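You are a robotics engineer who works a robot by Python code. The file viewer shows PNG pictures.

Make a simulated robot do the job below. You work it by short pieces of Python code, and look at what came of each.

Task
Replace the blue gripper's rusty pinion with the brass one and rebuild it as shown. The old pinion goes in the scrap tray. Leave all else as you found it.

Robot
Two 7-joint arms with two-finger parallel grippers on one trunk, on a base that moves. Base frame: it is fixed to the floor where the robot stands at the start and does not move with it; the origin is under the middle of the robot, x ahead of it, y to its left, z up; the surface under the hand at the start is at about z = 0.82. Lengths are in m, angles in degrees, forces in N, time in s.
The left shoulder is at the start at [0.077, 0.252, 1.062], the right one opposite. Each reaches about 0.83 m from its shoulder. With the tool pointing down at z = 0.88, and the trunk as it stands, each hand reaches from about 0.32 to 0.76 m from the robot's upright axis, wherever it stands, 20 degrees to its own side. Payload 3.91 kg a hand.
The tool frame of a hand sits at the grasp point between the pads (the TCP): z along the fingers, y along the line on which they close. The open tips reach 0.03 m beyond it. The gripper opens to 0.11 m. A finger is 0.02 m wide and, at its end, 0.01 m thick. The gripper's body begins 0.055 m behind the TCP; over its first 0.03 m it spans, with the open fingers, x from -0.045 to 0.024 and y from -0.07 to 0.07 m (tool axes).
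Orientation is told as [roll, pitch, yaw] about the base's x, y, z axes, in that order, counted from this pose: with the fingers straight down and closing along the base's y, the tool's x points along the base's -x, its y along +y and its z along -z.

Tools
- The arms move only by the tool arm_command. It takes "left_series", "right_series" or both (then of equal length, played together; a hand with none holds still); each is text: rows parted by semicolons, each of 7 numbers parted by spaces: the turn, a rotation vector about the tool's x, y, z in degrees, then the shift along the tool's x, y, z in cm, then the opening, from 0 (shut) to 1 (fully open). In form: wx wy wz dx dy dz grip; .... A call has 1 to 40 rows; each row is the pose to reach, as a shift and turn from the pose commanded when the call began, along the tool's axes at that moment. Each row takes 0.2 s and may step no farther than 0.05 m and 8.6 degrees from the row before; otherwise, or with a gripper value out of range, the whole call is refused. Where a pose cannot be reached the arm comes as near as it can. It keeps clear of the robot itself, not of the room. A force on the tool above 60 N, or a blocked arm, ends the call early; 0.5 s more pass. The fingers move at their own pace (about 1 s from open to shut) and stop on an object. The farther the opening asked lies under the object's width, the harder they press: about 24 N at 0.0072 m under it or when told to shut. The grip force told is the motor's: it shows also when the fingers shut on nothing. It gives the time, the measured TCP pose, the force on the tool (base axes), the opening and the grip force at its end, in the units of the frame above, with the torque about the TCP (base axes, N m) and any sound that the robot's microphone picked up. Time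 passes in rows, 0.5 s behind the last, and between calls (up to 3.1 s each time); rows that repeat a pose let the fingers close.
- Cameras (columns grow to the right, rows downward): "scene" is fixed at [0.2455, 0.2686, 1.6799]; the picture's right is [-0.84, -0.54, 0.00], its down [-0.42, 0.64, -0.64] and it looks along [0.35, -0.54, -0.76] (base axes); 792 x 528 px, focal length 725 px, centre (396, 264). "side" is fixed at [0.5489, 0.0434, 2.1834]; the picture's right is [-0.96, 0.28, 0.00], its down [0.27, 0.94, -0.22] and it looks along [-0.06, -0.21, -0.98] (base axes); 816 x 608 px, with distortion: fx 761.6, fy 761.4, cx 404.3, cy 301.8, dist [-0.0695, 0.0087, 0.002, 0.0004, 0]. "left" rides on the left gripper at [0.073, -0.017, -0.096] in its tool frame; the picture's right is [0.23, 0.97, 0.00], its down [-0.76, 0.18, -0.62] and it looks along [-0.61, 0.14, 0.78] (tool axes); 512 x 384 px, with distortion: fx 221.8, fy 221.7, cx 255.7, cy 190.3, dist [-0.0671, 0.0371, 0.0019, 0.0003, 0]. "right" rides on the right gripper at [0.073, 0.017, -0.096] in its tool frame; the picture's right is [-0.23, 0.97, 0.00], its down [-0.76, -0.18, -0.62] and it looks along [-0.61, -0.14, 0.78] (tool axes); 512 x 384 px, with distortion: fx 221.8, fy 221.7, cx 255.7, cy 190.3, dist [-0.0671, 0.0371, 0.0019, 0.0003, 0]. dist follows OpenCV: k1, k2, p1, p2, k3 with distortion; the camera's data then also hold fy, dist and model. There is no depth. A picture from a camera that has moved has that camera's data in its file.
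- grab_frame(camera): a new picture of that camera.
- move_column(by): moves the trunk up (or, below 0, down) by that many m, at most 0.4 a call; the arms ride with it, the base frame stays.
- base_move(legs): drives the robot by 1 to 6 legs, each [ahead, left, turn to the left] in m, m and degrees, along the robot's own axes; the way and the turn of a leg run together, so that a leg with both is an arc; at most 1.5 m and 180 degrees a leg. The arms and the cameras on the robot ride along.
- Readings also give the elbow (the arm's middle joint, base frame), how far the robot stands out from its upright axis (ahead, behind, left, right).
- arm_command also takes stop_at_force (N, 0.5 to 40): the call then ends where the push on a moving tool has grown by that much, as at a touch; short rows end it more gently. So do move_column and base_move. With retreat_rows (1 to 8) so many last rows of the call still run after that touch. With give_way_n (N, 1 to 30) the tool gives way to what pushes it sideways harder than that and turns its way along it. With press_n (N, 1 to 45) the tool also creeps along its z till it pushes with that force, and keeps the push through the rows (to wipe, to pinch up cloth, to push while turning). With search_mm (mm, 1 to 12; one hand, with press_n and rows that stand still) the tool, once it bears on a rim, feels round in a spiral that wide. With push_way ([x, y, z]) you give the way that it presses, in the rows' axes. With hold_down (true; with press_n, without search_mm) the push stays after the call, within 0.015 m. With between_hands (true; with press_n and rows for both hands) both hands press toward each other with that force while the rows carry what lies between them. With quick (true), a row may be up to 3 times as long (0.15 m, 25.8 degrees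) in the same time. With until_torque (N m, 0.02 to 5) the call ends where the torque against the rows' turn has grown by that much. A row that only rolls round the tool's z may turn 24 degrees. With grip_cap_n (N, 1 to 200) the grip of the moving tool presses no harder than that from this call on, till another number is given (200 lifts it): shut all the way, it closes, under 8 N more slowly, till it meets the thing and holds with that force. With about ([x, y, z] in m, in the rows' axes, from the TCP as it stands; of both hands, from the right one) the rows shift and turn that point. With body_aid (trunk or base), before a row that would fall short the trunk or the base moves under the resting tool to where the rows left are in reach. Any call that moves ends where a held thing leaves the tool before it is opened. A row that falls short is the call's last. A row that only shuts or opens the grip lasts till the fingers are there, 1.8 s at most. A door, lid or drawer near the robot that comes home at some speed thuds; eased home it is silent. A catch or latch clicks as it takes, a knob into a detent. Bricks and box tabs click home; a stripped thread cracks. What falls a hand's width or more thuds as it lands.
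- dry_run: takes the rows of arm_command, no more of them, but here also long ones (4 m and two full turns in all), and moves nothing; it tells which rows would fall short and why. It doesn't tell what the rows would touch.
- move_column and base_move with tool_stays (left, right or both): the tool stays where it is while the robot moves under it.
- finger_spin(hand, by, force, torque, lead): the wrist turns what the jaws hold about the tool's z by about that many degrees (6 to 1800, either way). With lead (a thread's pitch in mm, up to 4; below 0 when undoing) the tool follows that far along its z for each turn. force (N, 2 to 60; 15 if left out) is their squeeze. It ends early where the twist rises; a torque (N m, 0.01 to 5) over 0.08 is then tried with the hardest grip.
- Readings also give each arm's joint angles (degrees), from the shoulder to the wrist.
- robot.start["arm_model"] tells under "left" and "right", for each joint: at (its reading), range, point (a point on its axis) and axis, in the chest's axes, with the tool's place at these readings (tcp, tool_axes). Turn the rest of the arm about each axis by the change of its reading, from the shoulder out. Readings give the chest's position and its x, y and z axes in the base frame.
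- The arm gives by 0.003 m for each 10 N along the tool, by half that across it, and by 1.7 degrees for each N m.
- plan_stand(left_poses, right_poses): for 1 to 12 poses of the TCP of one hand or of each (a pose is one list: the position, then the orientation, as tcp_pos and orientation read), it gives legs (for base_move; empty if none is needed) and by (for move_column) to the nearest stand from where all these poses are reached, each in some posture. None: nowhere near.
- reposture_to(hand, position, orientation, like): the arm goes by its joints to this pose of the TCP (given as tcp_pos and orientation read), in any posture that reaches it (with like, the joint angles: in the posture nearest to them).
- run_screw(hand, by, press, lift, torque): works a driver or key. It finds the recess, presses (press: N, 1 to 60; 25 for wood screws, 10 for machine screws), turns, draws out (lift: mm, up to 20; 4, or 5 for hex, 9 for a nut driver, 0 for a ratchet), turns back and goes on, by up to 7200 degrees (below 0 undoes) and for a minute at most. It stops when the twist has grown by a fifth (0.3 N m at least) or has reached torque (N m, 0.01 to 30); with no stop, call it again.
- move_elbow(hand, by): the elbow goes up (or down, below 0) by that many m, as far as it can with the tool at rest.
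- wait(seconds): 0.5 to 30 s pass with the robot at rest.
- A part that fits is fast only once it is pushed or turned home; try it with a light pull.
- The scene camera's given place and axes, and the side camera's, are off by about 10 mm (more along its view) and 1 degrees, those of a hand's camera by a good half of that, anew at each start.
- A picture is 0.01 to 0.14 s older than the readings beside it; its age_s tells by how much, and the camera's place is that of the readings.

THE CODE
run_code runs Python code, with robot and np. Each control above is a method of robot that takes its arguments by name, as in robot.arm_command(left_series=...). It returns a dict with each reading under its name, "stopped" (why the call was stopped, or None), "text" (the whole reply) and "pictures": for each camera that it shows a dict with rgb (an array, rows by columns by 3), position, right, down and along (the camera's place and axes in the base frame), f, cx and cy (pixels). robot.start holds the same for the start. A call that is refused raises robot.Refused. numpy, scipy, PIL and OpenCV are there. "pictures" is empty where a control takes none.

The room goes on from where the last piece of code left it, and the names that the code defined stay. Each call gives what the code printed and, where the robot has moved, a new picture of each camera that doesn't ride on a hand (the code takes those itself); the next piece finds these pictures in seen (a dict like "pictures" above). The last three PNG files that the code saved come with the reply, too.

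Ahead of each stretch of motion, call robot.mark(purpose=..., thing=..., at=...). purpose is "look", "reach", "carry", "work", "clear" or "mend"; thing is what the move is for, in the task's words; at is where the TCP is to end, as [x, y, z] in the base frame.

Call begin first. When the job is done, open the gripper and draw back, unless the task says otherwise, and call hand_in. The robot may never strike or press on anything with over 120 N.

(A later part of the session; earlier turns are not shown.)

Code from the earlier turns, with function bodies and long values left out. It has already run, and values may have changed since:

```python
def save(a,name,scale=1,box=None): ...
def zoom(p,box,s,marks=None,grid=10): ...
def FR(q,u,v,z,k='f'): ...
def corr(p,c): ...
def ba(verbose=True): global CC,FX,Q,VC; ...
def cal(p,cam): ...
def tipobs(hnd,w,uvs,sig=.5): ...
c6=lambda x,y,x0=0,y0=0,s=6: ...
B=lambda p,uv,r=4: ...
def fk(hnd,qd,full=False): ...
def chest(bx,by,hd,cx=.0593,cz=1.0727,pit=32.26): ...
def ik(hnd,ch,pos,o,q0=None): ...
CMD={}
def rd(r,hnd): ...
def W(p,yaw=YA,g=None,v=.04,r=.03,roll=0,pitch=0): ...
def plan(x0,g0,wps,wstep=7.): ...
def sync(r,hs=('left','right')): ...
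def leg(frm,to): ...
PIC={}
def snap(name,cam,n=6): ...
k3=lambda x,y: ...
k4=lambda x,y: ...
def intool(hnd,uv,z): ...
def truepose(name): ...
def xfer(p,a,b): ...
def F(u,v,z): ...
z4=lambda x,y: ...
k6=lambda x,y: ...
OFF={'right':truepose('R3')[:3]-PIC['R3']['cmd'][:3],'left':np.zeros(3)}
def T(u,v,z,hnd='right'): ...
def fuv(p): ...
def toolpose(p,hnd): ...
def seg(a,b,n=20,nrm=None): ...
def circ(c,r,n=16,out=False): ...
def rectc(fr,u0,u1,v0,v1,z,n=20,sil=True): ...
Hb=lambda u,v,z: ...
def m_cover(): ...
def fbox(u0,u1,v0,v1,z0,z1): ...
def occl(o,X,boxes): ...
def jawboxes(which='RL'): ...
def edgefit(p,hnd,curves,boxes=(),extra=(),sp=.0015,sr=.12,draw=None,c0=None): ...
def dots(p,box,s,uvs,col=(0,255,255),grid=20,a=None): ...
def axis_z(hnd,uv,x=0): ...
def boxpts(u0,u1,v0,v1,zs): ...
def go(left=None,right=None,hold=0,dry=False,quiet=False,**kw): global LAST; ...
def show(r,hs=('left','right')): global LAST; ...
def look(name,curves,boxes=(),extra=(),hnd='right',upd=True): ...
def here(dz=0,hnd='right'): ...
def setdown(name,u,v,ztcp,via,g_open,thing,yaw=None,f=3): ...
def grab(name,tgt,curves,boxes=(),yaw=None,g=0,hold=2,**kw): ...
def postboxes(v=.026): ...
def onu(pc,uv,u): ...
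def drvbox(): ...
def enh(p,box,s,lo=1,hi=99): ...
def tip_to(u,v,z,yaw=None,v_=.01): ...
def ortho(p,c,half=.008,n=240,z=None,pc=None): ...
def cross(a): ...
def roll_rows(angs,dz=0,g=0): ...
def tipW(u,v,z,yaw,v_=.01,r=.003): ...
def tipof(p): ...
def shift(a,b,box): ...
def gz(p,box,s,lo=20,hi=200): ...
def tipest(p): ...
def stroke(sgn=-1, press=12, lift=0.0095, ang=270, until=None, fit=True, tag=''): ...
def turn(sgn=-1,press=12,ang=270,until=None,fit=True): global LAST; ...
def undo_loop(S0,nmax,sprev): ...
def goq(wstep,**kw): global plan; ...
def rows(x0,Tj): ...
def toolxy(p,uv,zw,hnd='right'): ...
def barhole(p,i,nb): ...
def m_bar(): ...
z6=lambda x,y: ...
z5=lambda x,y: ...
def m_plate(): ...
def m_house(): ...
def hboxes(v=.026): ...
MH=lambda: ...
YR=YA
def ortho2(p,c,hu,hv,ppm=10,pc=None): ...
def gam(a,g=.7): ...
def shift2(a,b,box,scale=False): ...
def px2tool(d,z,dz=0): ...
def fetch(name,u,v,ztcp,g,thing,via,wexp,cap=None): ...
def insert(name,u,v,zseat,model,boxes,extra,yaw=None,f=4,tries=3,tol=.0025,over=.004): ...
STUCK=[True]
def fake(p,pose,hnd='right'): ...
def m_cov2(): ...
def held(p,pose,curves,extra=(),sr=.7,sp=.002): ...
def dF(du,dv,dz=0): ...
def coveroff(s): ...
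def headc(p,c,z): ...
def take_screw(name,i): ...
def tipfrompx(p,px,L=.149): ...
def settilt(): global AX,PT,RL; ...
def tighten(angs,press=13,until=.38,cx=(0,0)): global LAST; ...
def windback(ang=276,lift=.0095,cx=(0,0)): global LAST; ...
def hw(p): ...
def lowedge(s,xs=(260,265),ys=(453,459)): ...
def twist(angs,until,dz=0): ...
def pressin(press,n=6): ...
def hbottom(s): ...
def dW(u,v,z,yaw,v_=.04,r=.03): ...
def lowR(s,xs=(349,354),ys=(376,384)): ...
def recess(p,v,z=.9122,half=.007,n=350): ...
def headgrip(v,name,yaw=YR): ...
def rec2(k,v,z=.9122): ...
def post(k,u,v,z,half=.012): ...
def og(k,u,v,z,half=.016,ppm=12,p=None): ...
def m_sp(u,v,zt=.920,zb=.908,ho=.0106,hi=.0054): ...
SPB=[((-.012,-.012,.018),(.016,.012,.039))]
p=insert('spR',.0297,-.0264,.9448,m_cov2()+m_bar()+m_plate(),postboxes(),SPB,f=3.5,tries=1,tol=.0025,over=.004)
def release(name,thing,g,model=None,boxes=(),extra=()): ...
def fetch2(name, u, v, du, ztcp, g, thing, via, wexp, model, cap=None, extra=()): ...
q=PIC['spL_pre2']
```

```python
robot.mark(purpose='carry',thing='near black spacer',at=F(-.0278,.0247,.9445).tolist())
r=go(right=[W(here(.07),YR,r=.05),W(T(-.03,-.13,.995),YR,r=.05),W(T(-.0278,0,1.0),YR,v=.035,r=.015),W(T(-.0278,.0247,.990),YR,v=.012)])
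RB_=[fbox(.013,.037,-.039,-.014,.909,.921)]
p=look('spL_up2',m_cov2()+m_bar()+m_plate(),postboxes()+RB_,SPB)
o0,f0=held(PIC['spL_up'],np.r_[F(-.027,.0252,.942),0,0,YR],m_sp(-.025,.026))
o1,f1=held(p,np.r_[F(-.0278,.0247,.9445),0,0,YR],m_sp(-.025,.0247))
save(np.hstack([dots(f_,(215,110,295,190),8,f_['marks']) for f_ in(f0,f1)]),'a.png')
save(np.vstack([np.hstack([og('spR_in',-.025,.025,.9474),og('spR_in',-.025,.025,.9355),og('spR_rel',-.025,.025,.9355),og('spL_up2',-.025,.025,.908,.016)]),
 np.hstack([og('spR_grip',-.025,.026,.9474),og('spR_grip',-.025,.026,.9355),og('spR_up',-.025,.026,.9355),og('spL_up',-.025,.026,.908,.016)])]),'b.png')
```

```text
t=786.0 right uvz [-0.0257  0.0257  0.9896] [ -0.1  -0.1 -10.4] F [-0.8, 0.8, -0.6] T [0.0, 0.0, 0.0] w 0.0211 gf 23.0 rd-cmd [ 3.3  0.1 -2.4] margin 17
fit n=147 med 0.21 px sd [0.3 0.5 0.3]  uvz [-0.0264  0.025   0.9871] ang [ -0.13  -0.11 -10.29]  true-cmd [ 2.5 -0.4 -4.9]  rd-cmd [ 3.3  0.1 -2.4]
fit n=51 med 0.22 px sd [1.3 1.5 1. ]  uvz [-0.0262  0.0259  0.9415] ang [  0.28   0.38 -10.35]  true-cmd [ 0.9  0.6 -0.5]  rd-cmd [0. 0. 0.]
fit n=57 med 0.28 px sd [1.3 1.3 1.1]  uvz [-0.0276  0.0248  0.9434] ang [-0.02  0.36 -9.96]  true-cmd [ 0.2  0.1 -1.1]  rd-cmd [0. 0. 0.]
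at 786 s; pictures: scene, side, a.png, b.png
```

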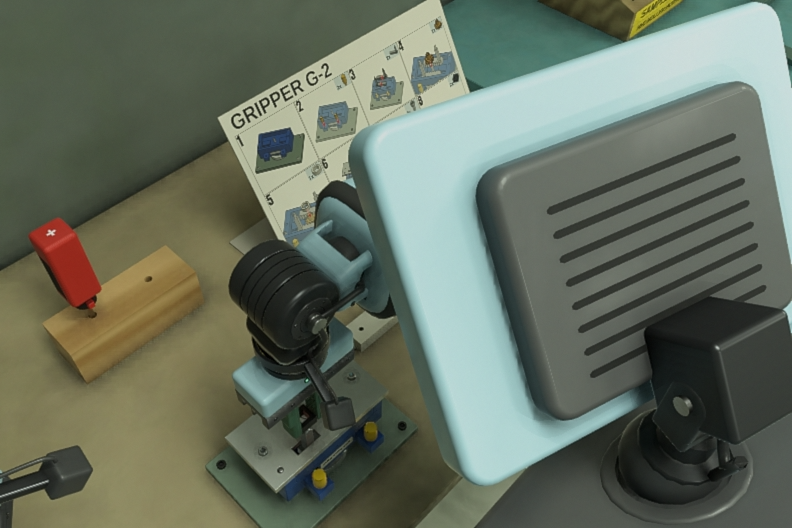

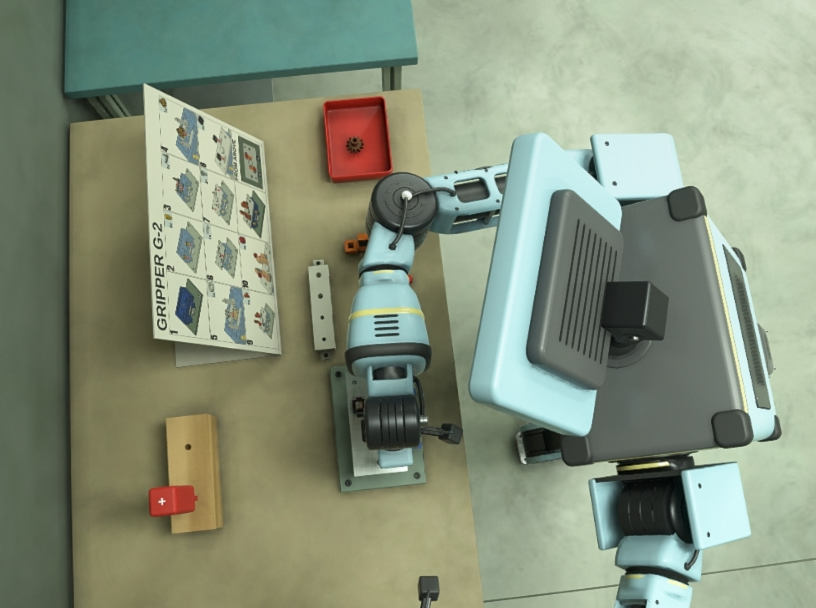

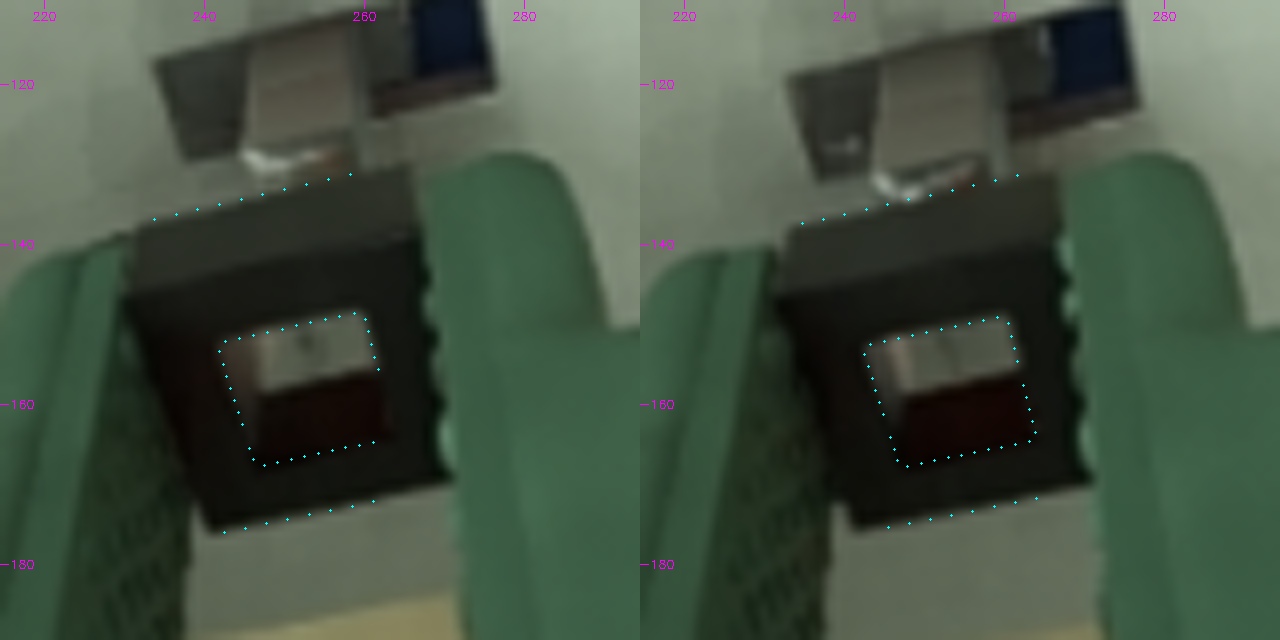

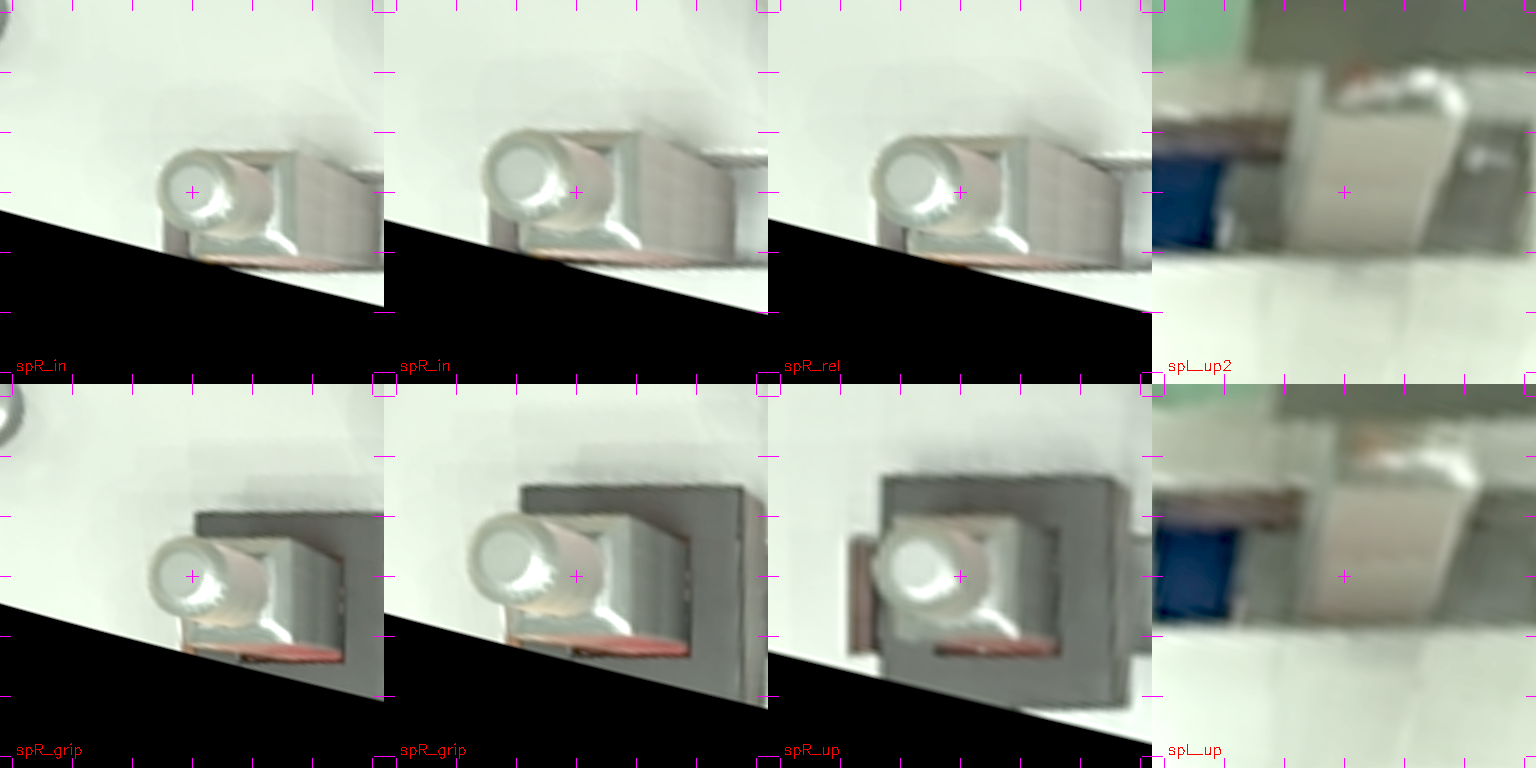

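```python
MM=m_cov2()+m_bar()+m_plate()
r=go(right=[W(T(-.0279,.0246,.9845),YR,v=.003,r=.001),W(T(-.0279,.0246,.9745),YR,v=.004)],quiet=True,stop_at_force=3)
p=look('spL_mid',MM,postboxes()+RB_,SPB)
STUCK[0]=bool(r['stopped'])
p2=insert('spL',-.0279,.0246,.944,MM,postboxes()+RB_,SPB,f=3.5,tries=1,tol=.0025,over=.004)
print(STUCK)
save(np.hstack([enh(x,(220,115,295,205),7) for x in(PIC['spL_grip'],p,p2)]),'a.png')
```

```text
fit n=149 med 0.25 px sd [0.3 0.4 0.3]  uvz [-0.0285  0.0252  0.9755] ang [ -0.02  -0.03 -10.32]  true-cmd [ 2.   0.3 -3.9]  rd-cmd [ 1.4  0.9 -2.8]
t=788.9 right uvz [-0.0289  0.0248  0.9753] [ -0.1  -0.1 -10.4] F [0.3, 0.2, -0.1] T [-0.02, -0.03, 0.01] w 0.0211 gf 23.2 rd-cmd [ 1.1  0.7 -0. ] margin 18
   | stopped in row 5 (right hand): the force on the tool changed by as much as was asked; the commanded pose now lies on the row's line, as far along as the tool got
fit n=142 med 0.20 px sd [0.3 0.4 0.3]  uvz [-0.0284  0.0239  0.9725] ang [ -0.03  -0.13 -10.28]  true-cmd [ 1.4 -0.3 -2.9]  rd-cmd [ 1.1  0.7 -0. ]
[np.True_]
at 789 s; pictures: scene, side, a.png
```

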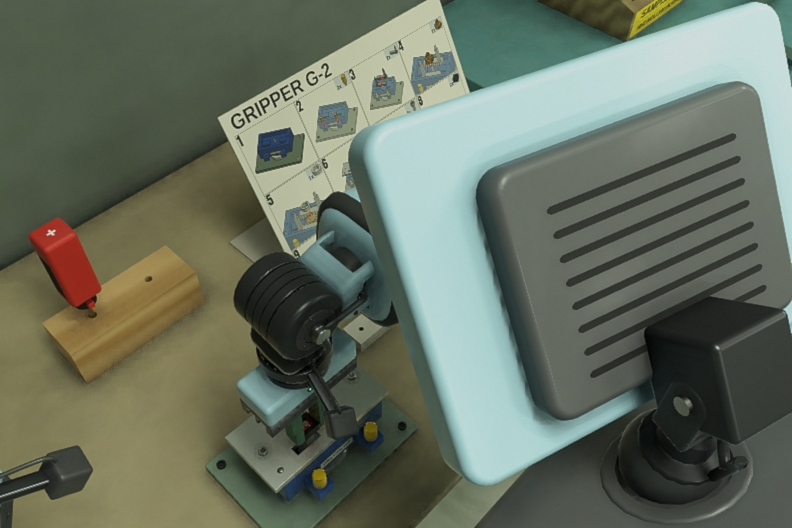

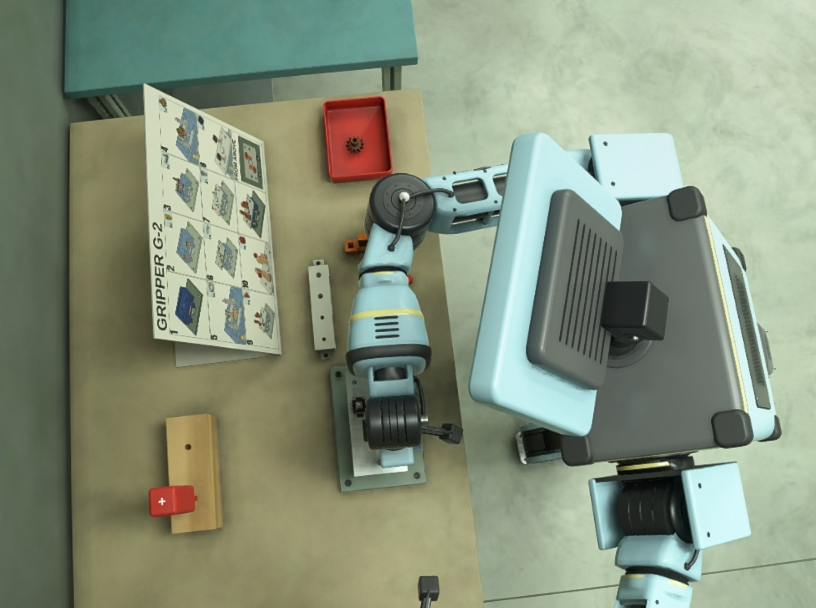

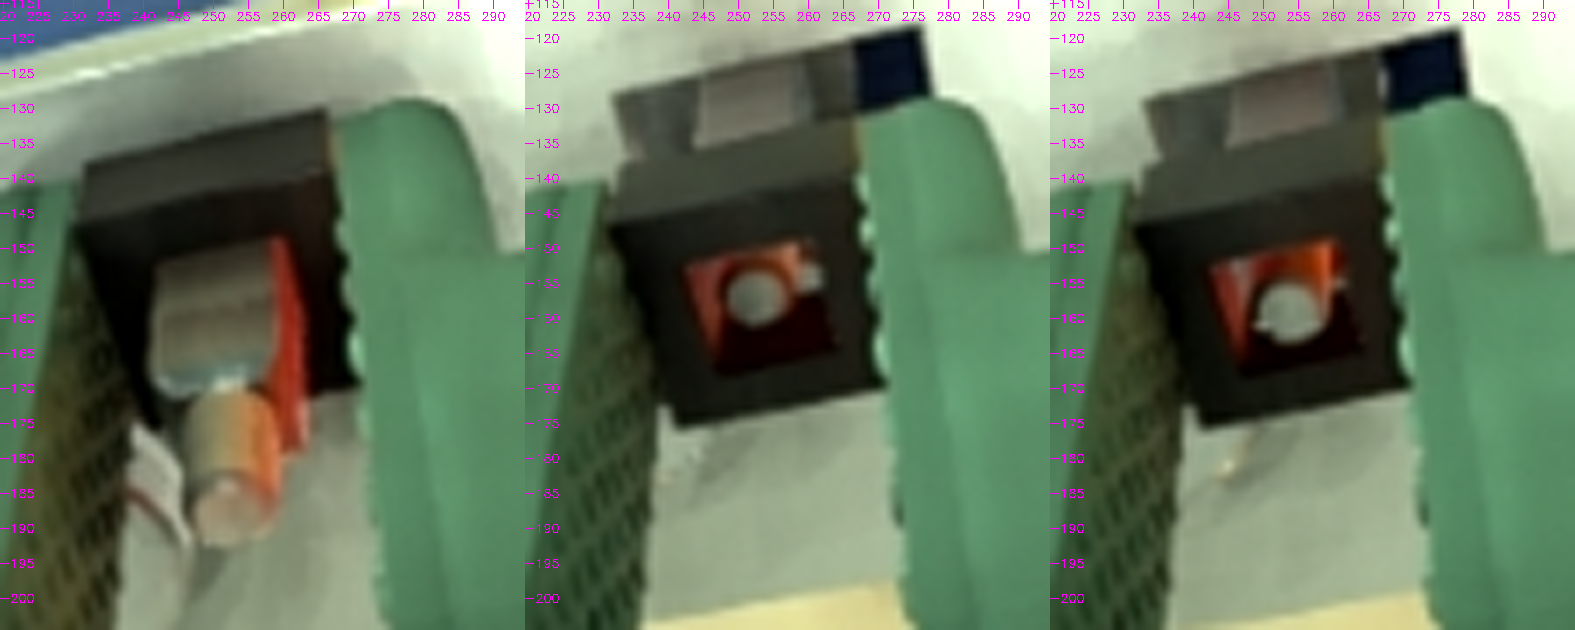

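```python
p2=insert('spL',-.0273,.0246,.9448,MM,postboxes()+RB_,SPB,f=3.5,tries=1,tol=.0025,over=.004)
print(STUCK)
save(np.hstack([enh(x,(220,115,295,205),7) for x in(PIC['spL_grip'],p2)]),'a.png')
```

```text
t=793.1 right uvz [-0.0272  0.0249  0.9472] [ -0.1  -0.1 -10.4] F [-0.7, -0.6, 1.1] T [-0.02, 0.04, 0.02] w 0.0211 gf 23.1 rd-cmd [ 1.5  0.  -0. ] margin 20
   | stopped in row 19 (right hand): the force on the tool changed by as much as was asked; the commanded pose now lies on the row's line, as far along as the tool got
fit n=137 med 0.19 px sd [0.2 0.3 0.2]  uvz [-0.0269  0.0238  0.945 ] ang [ -0.    -0.07 -10.35]  true-cmd [ 1.7 -1.2 -2.2]  rd-cmd [ 1.5  0.  -0. ]
[np.False_]
at 793 s; pictures: scene, side, a.png
```

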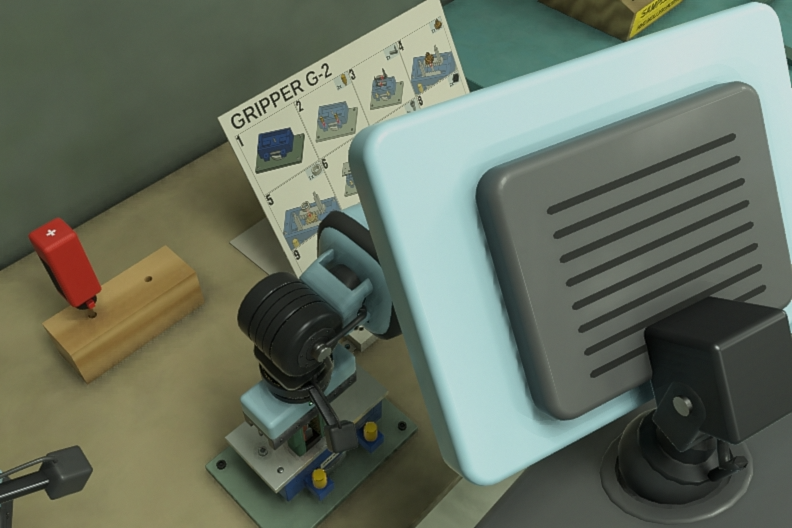

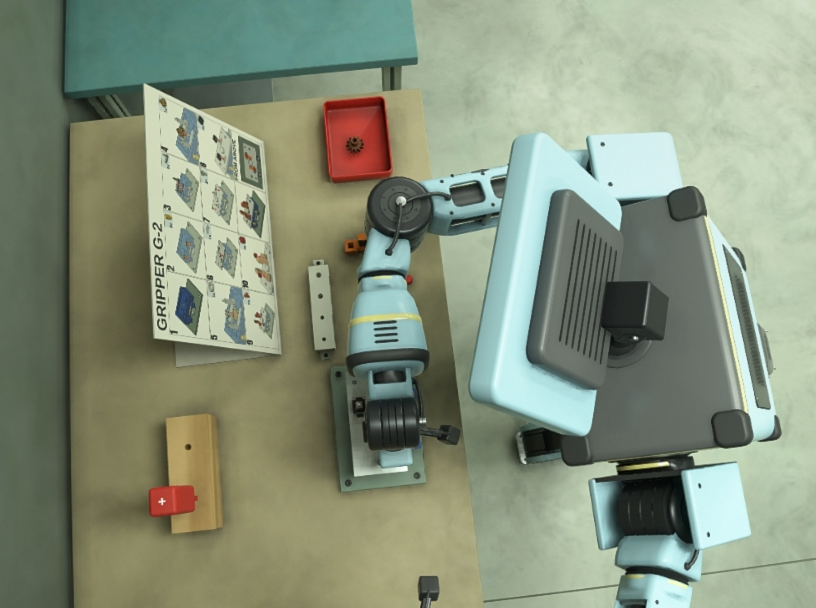

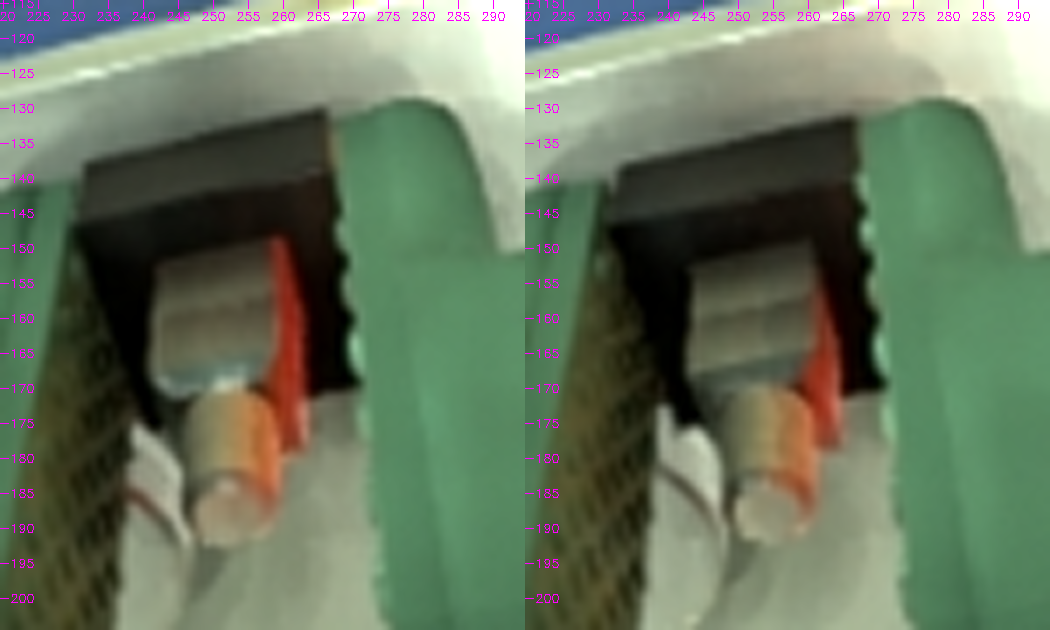

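```python
release('spL','near black spacer',.29)
OFF['right']=np.array([.001,-.0005,-.002])
ju,jv=-.0618,-.385
mj=m_sp(ju,jv,.8363,.817)[1:]+rectc(F,ju-.0106,ju+.0106,jv-.0106,jv+.0106,.8363,12)
r=fetch2('jawL',ju,jv,-.001,.8535,.3,'near orange jaw',[W(T(-.0272,.0242,.995),YR,v=.02,r=.012),W(T(-.05,-.2,.99),YR,r=.05)],.0212,mj)
q=PIC['jawL_pre2']
save(np.hstack([dots(q,(200,90,310,240),5,q['marks'])]+[zoom(PIC[k],(200,90,310,240),5) for k in['jawL_grip2','jawL_down']]),'a.png')
```

```text
fit n=88 med 0.30 px sd [0.3 0.4 1. ]  uvz [-0.0621 -0.3859  0.8684] ang [  0.03   0.03 -10.19]  true-cmd [ 1.6 -1.6  0.9]  rd-cmd [ 1.1 -0.9  0.1]
correct by [-0.0022  0.0009] z fit-known 0.0029
t=800.2 right uvz [-0.0645 -0.3851  0.8572] [ -0.1  -0.1 -10.4] F [0.17, 0.17, 0.05] T [-0.04, -0.03, 0.0] w 0.0212 gf 23.0 rd-cmd [ 1.3 -1.6  1.7] margin 17
at 800 s; pictures: scene, side, a.png
```

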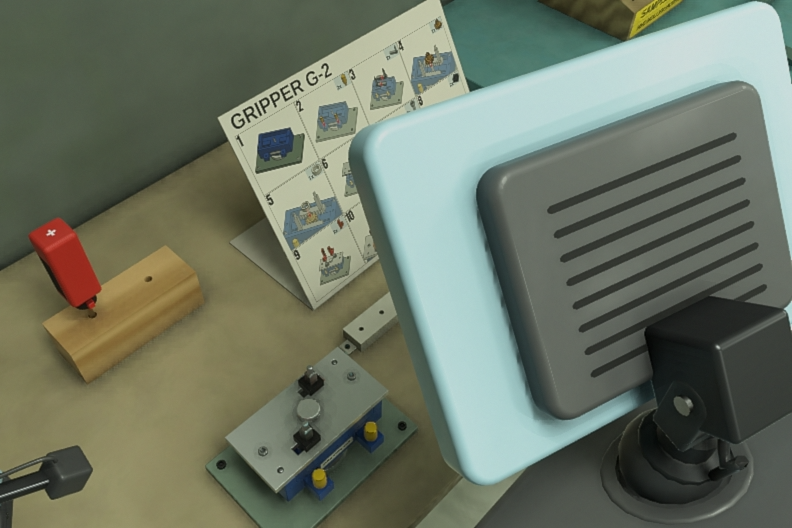

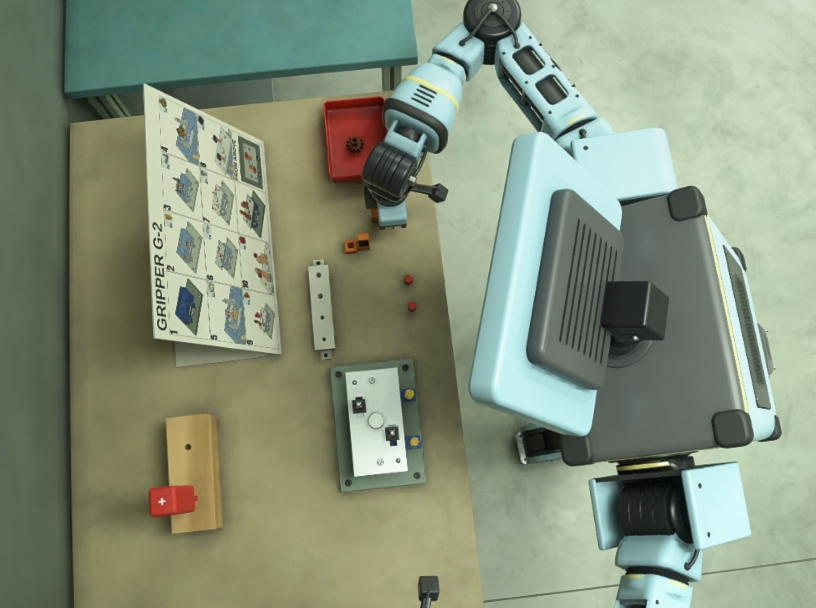

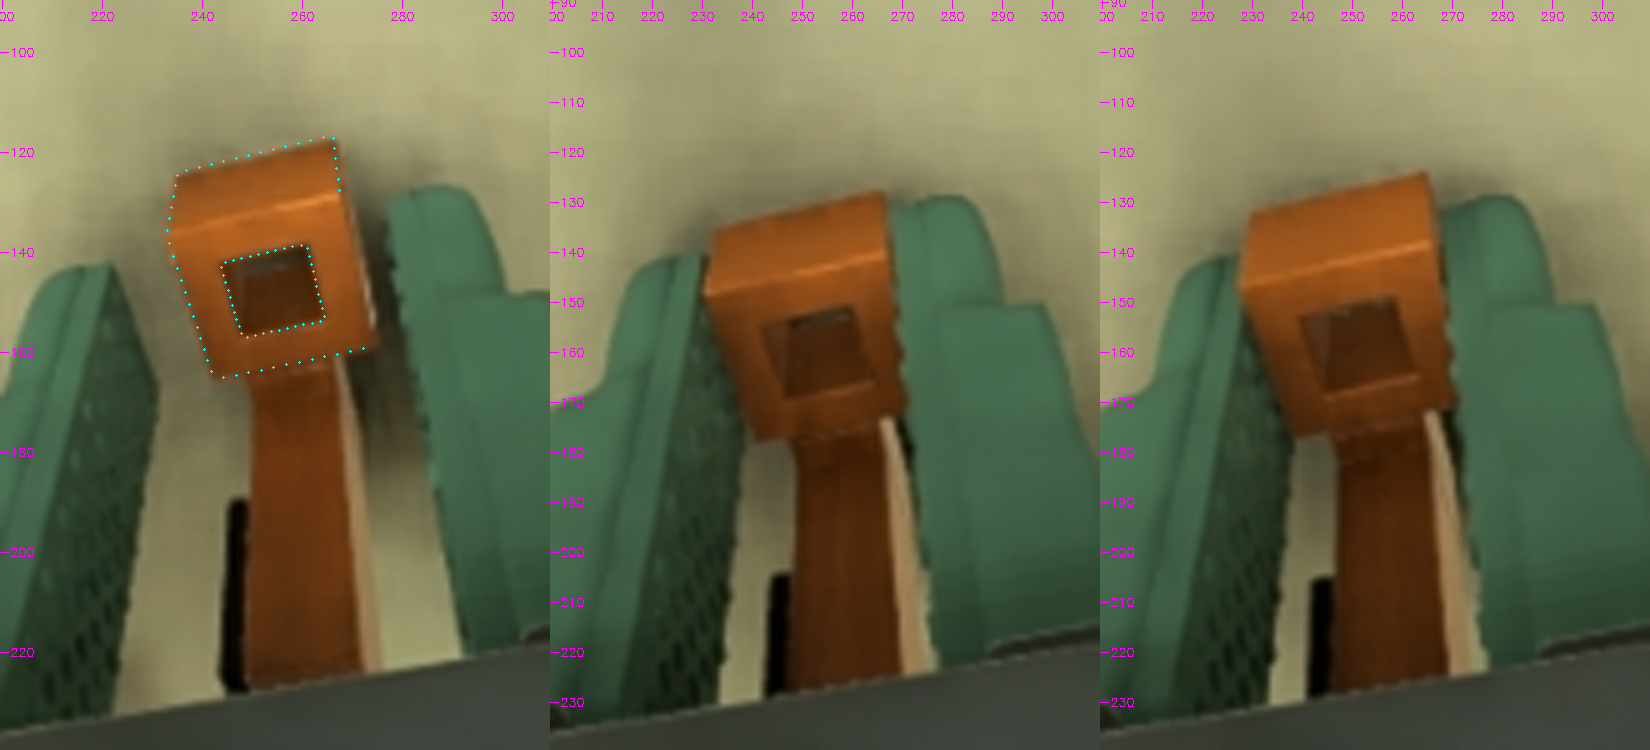

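```python
robot.mark(purpose='carry',thing='near orange jaw',at=F(-.0285,.0242,.9595).tolist())
r=go(right=[W(here(.09),YR,r=.05),W(T(-.04,-.15,1.0),YR,r=.06),W(T(-.0285,0,1.004),YR,v=.035,r=.015),W(T(-.0285,.0242,.994),YR,v=.012)])
LB_=[fbox(-.037,-.013,.012,.037,.909,.921)]
JLB=[((-.016,-.012,.012),(.012,.012,.042)),((-.043,-.012,-.032),(-.012,.010,.042))]
p=look('jawL_up2',MM,postboxes()+RB_+LB_,JLB)
def m_jl(u,v): return m_sp(u,v,.9393,.920)[1:]+[seg(F(u-.0106,v-.0106,.9393),F(u-.0106,v+.0106,.9393),12,None)]
o0,f0=held(PIC['jawL_up'],np.r_[F(-.0231,.0267,.9551),0,0,YR],m_jl(-.025,.0265))
o1,f1=held(p,np.r_[F(-.0275,.0242,.9585),0,0,YR],m_jl(-.025,.0242))
save(np.hstack([dots(f_,(215,110,295,190),8,f_['marks']) for f_ in(f0,f1)]),'a.png')
save(np.hstack([og('jawL_up2',-.025,.0242,.920),og('jawL_up2',-.025,.0242,.9355),og('jawL_up',-.025,.0265,.920),og('spL_rel',-.025,.0242,.920)]),'b.png')
```

```text
t=803.7 right uvz [-0.0297  0.0253  0.9965] [ -0.1   0.  -10.4] F [-0.8, 0.7, -0.9] T [-0.01, 0.0, 0.0] w 0.0212 gf 23.7 rd-cmd [0.1 0.8 0.5] margin 16
fit n=136 med 0.20 px sd [0.4 0.4 0.3]  uvz [-0.028   0.0245  0.9939] ang [ -0.04  -0.03 -10.33]  true-cmd [ 1.5 -0.3 -2.1]  rd-cmd [0.1 0.8 0.5]
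fit n=61 med 0.19 px sd [1.1 1.1 1.4]  uvz [-0.0219  0.0263  0.9516] ang [ -0.09  -0.53 -10.15]  true-cmd [ 1.1 -0.6 -3.5]  rd-cmd [0. 0. 0.]
fit n=53 med 0.11 px sd [1.3 1.1 1.6]  uvz [-0.0293  0.0249  0.964 ] ang [ -0.03  -0.15 -10.12]  true-cmd [-1.7  1.   5.5]  rd-cmd [0. 0. 0.]
at 804 s; pictures: scene, side, a.png, b.png
```

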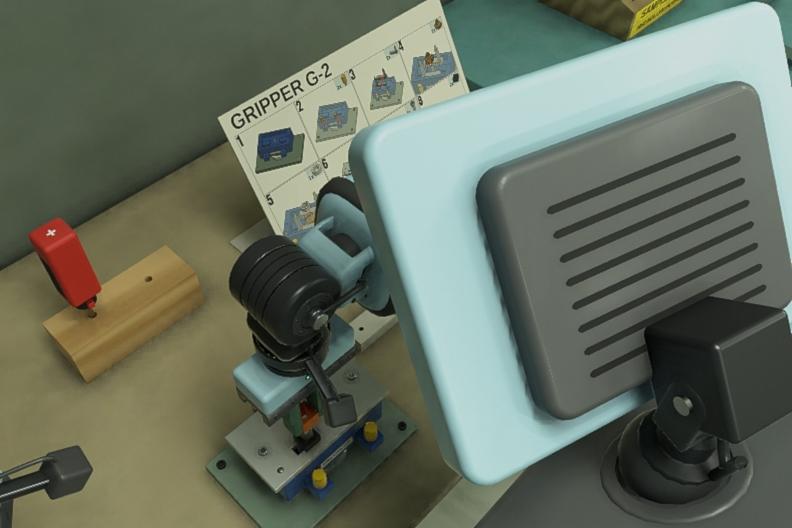

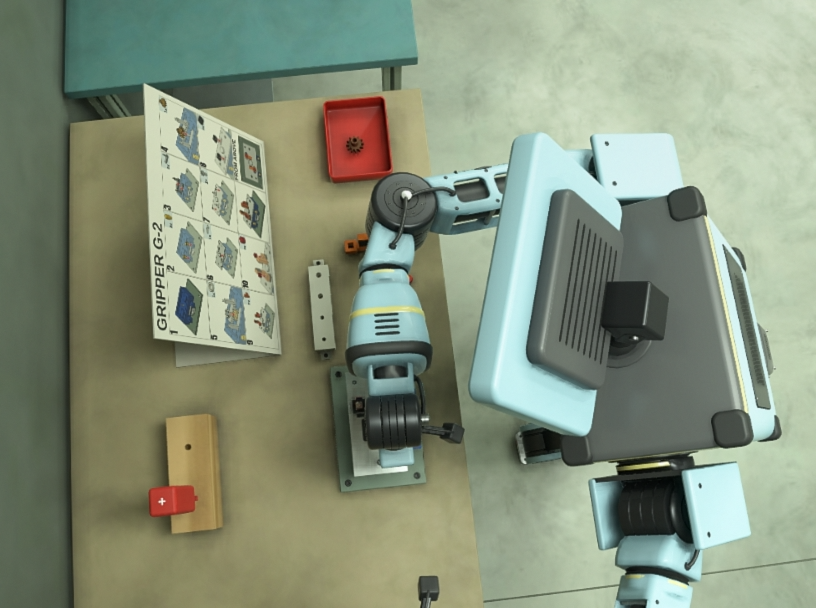

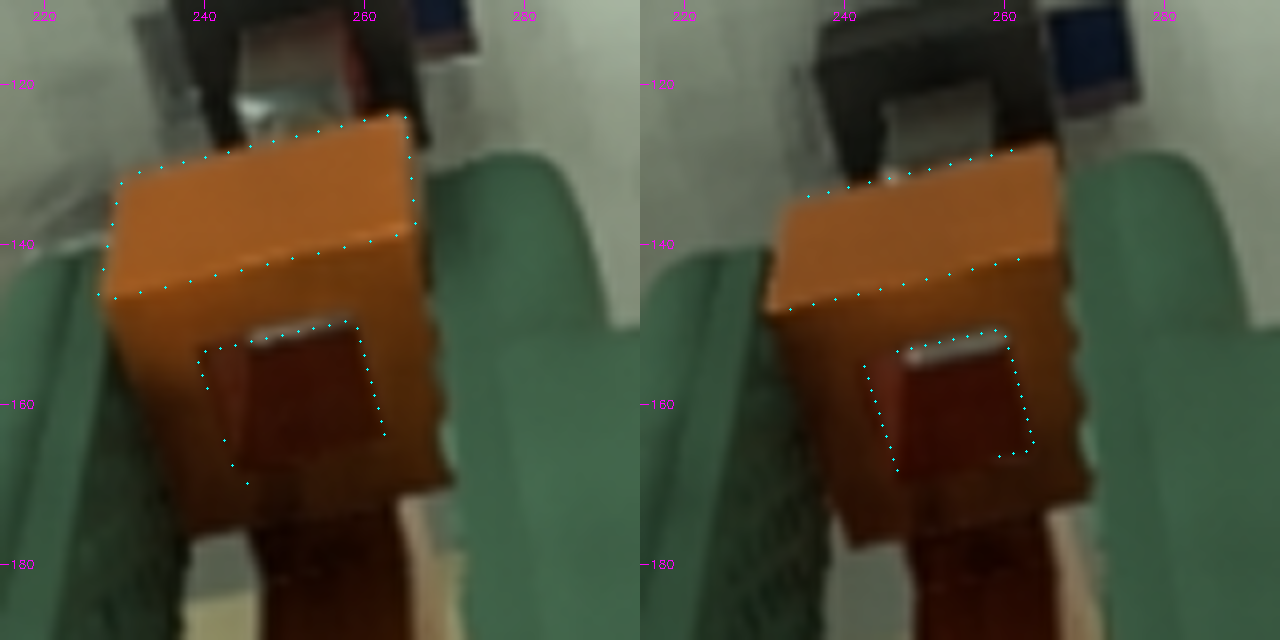

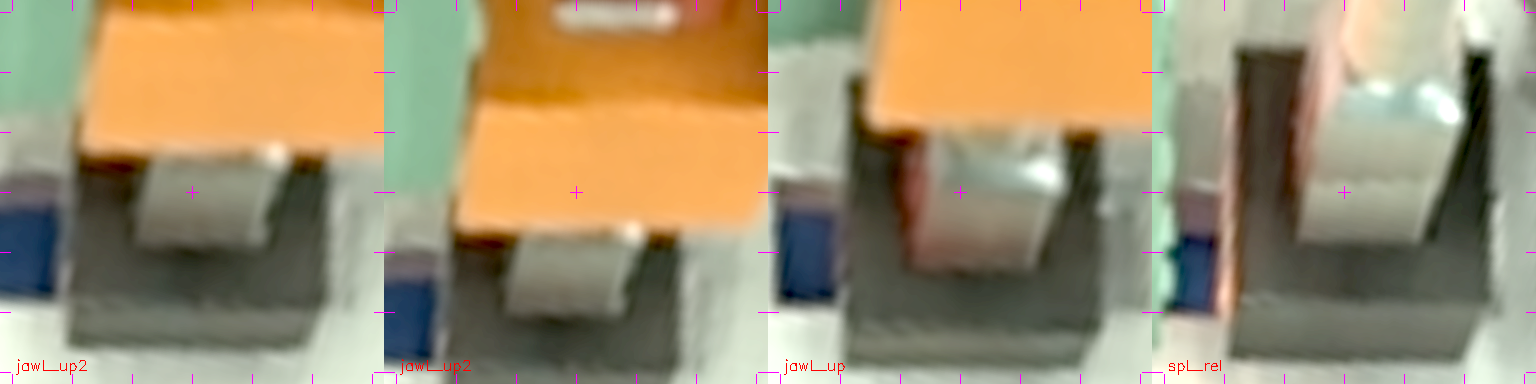

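```python
BX=postboxes()+RB_+LB_
r=go(right=[W(T(-.0272,.0238,.9915),YR,v=.003,r=.001),W(T(-.0272,.0238,.980),YR,v=.004)],quiet=True,stop_at_force=3)
p=look('jawL_mid',MM,BX,JLB)
STUCK[0]=bool(r['stopped'])
p2=insert('jawL',-.0272,.0238,.9612,MM,BX,JLB,f=3.5,tries=1,tol=.003,over=.005)
print(STUCK)
save(np.hstack([enh(x,(220,115,295,205),7) for x in(PIC['jawL_grip'],p,p2)]),'a.png')
```

```text
fit n=148 med 0.21 px sd [0.3 0.4 0.3]  uvz [-0.0281  0.0232  0.9801] ang [ -0.08   0.04 -10.23]  true-cmd [ 0.5 -0.7 -2. ]  rd-cmd [ 0.4 -0.7 -0.8]
t=808.6 right uvz [-0.0263  0.0246  0.9608] [ -0.1  -0.1 -10.4] F [0.0, 0.1, 1.6] T [0.0, -0.01, -0.01] w 0.0212 gf 23.9 rd-cmd [ 1.5 -0.1  0. ] margin 18
   | stopped in row 14 (right hand): the force on the tool changed by as much as was asked; the commanded pose now lies on the row's line, as far along as the tool got
fit n=136 med 0.13 px sd [0.3 0.3 0.2]  uvz [-0.0265  0.0243  0.9597] ang [ -0.07   0.04 -10.31]  true-cmd [ 1.3 -0.4 -1.1]  rd-cmd [ 1.5 -0.1  0. ]
[np.False_]
at 809 s; pictures: scene, side, a.png
```

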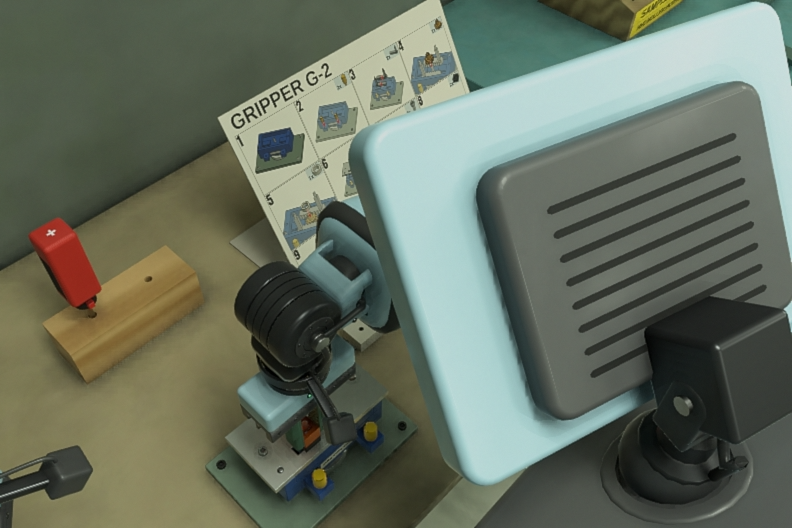

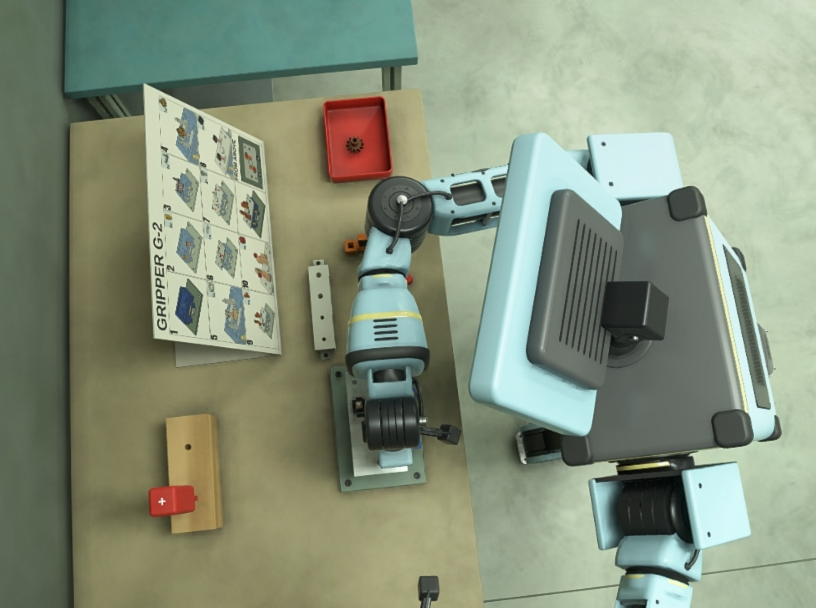

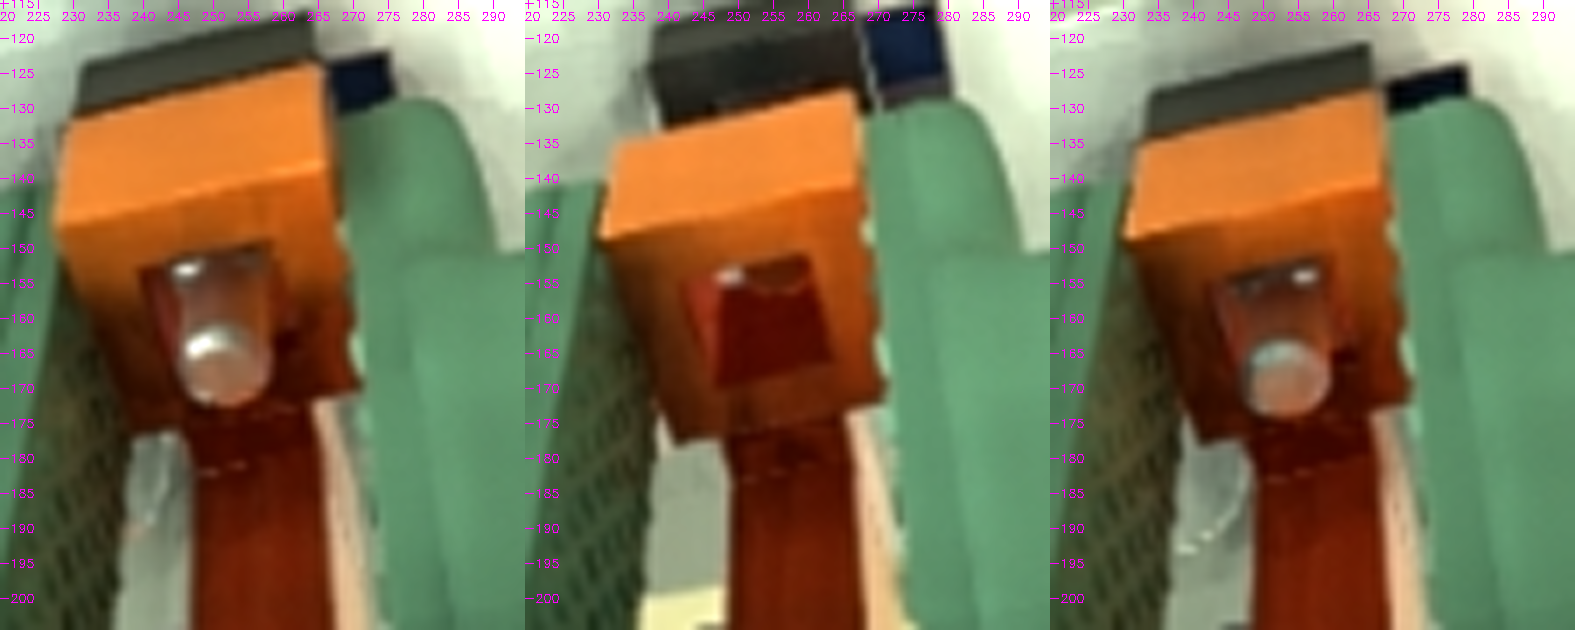

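```python
save(np.vstack([np.hstack([zoom(PIC[k],(170,60,330,240),3) for k in ['jawR_pre','jawR_grip','jawR_up']]),np.hstack([zoom(PIC[k],(170,60,330,240),3) for k in ['jawR_down','jawR_left','jawL_left']])]),'a.png')
save(np.vstack([np.hstack([og(k,0,-.0265,.986,.02,9) for k in['jawR_pre','jawR_grip','capR_up','capL_grip']]),np.hstack([og(k,0,.0265,.986,.02,9) for k in['jawR_pre','jawR_grip','capR_up','jawR_up']])]),'b.png')
```

```text
at 809 s; pictures: a.png, b.png
```

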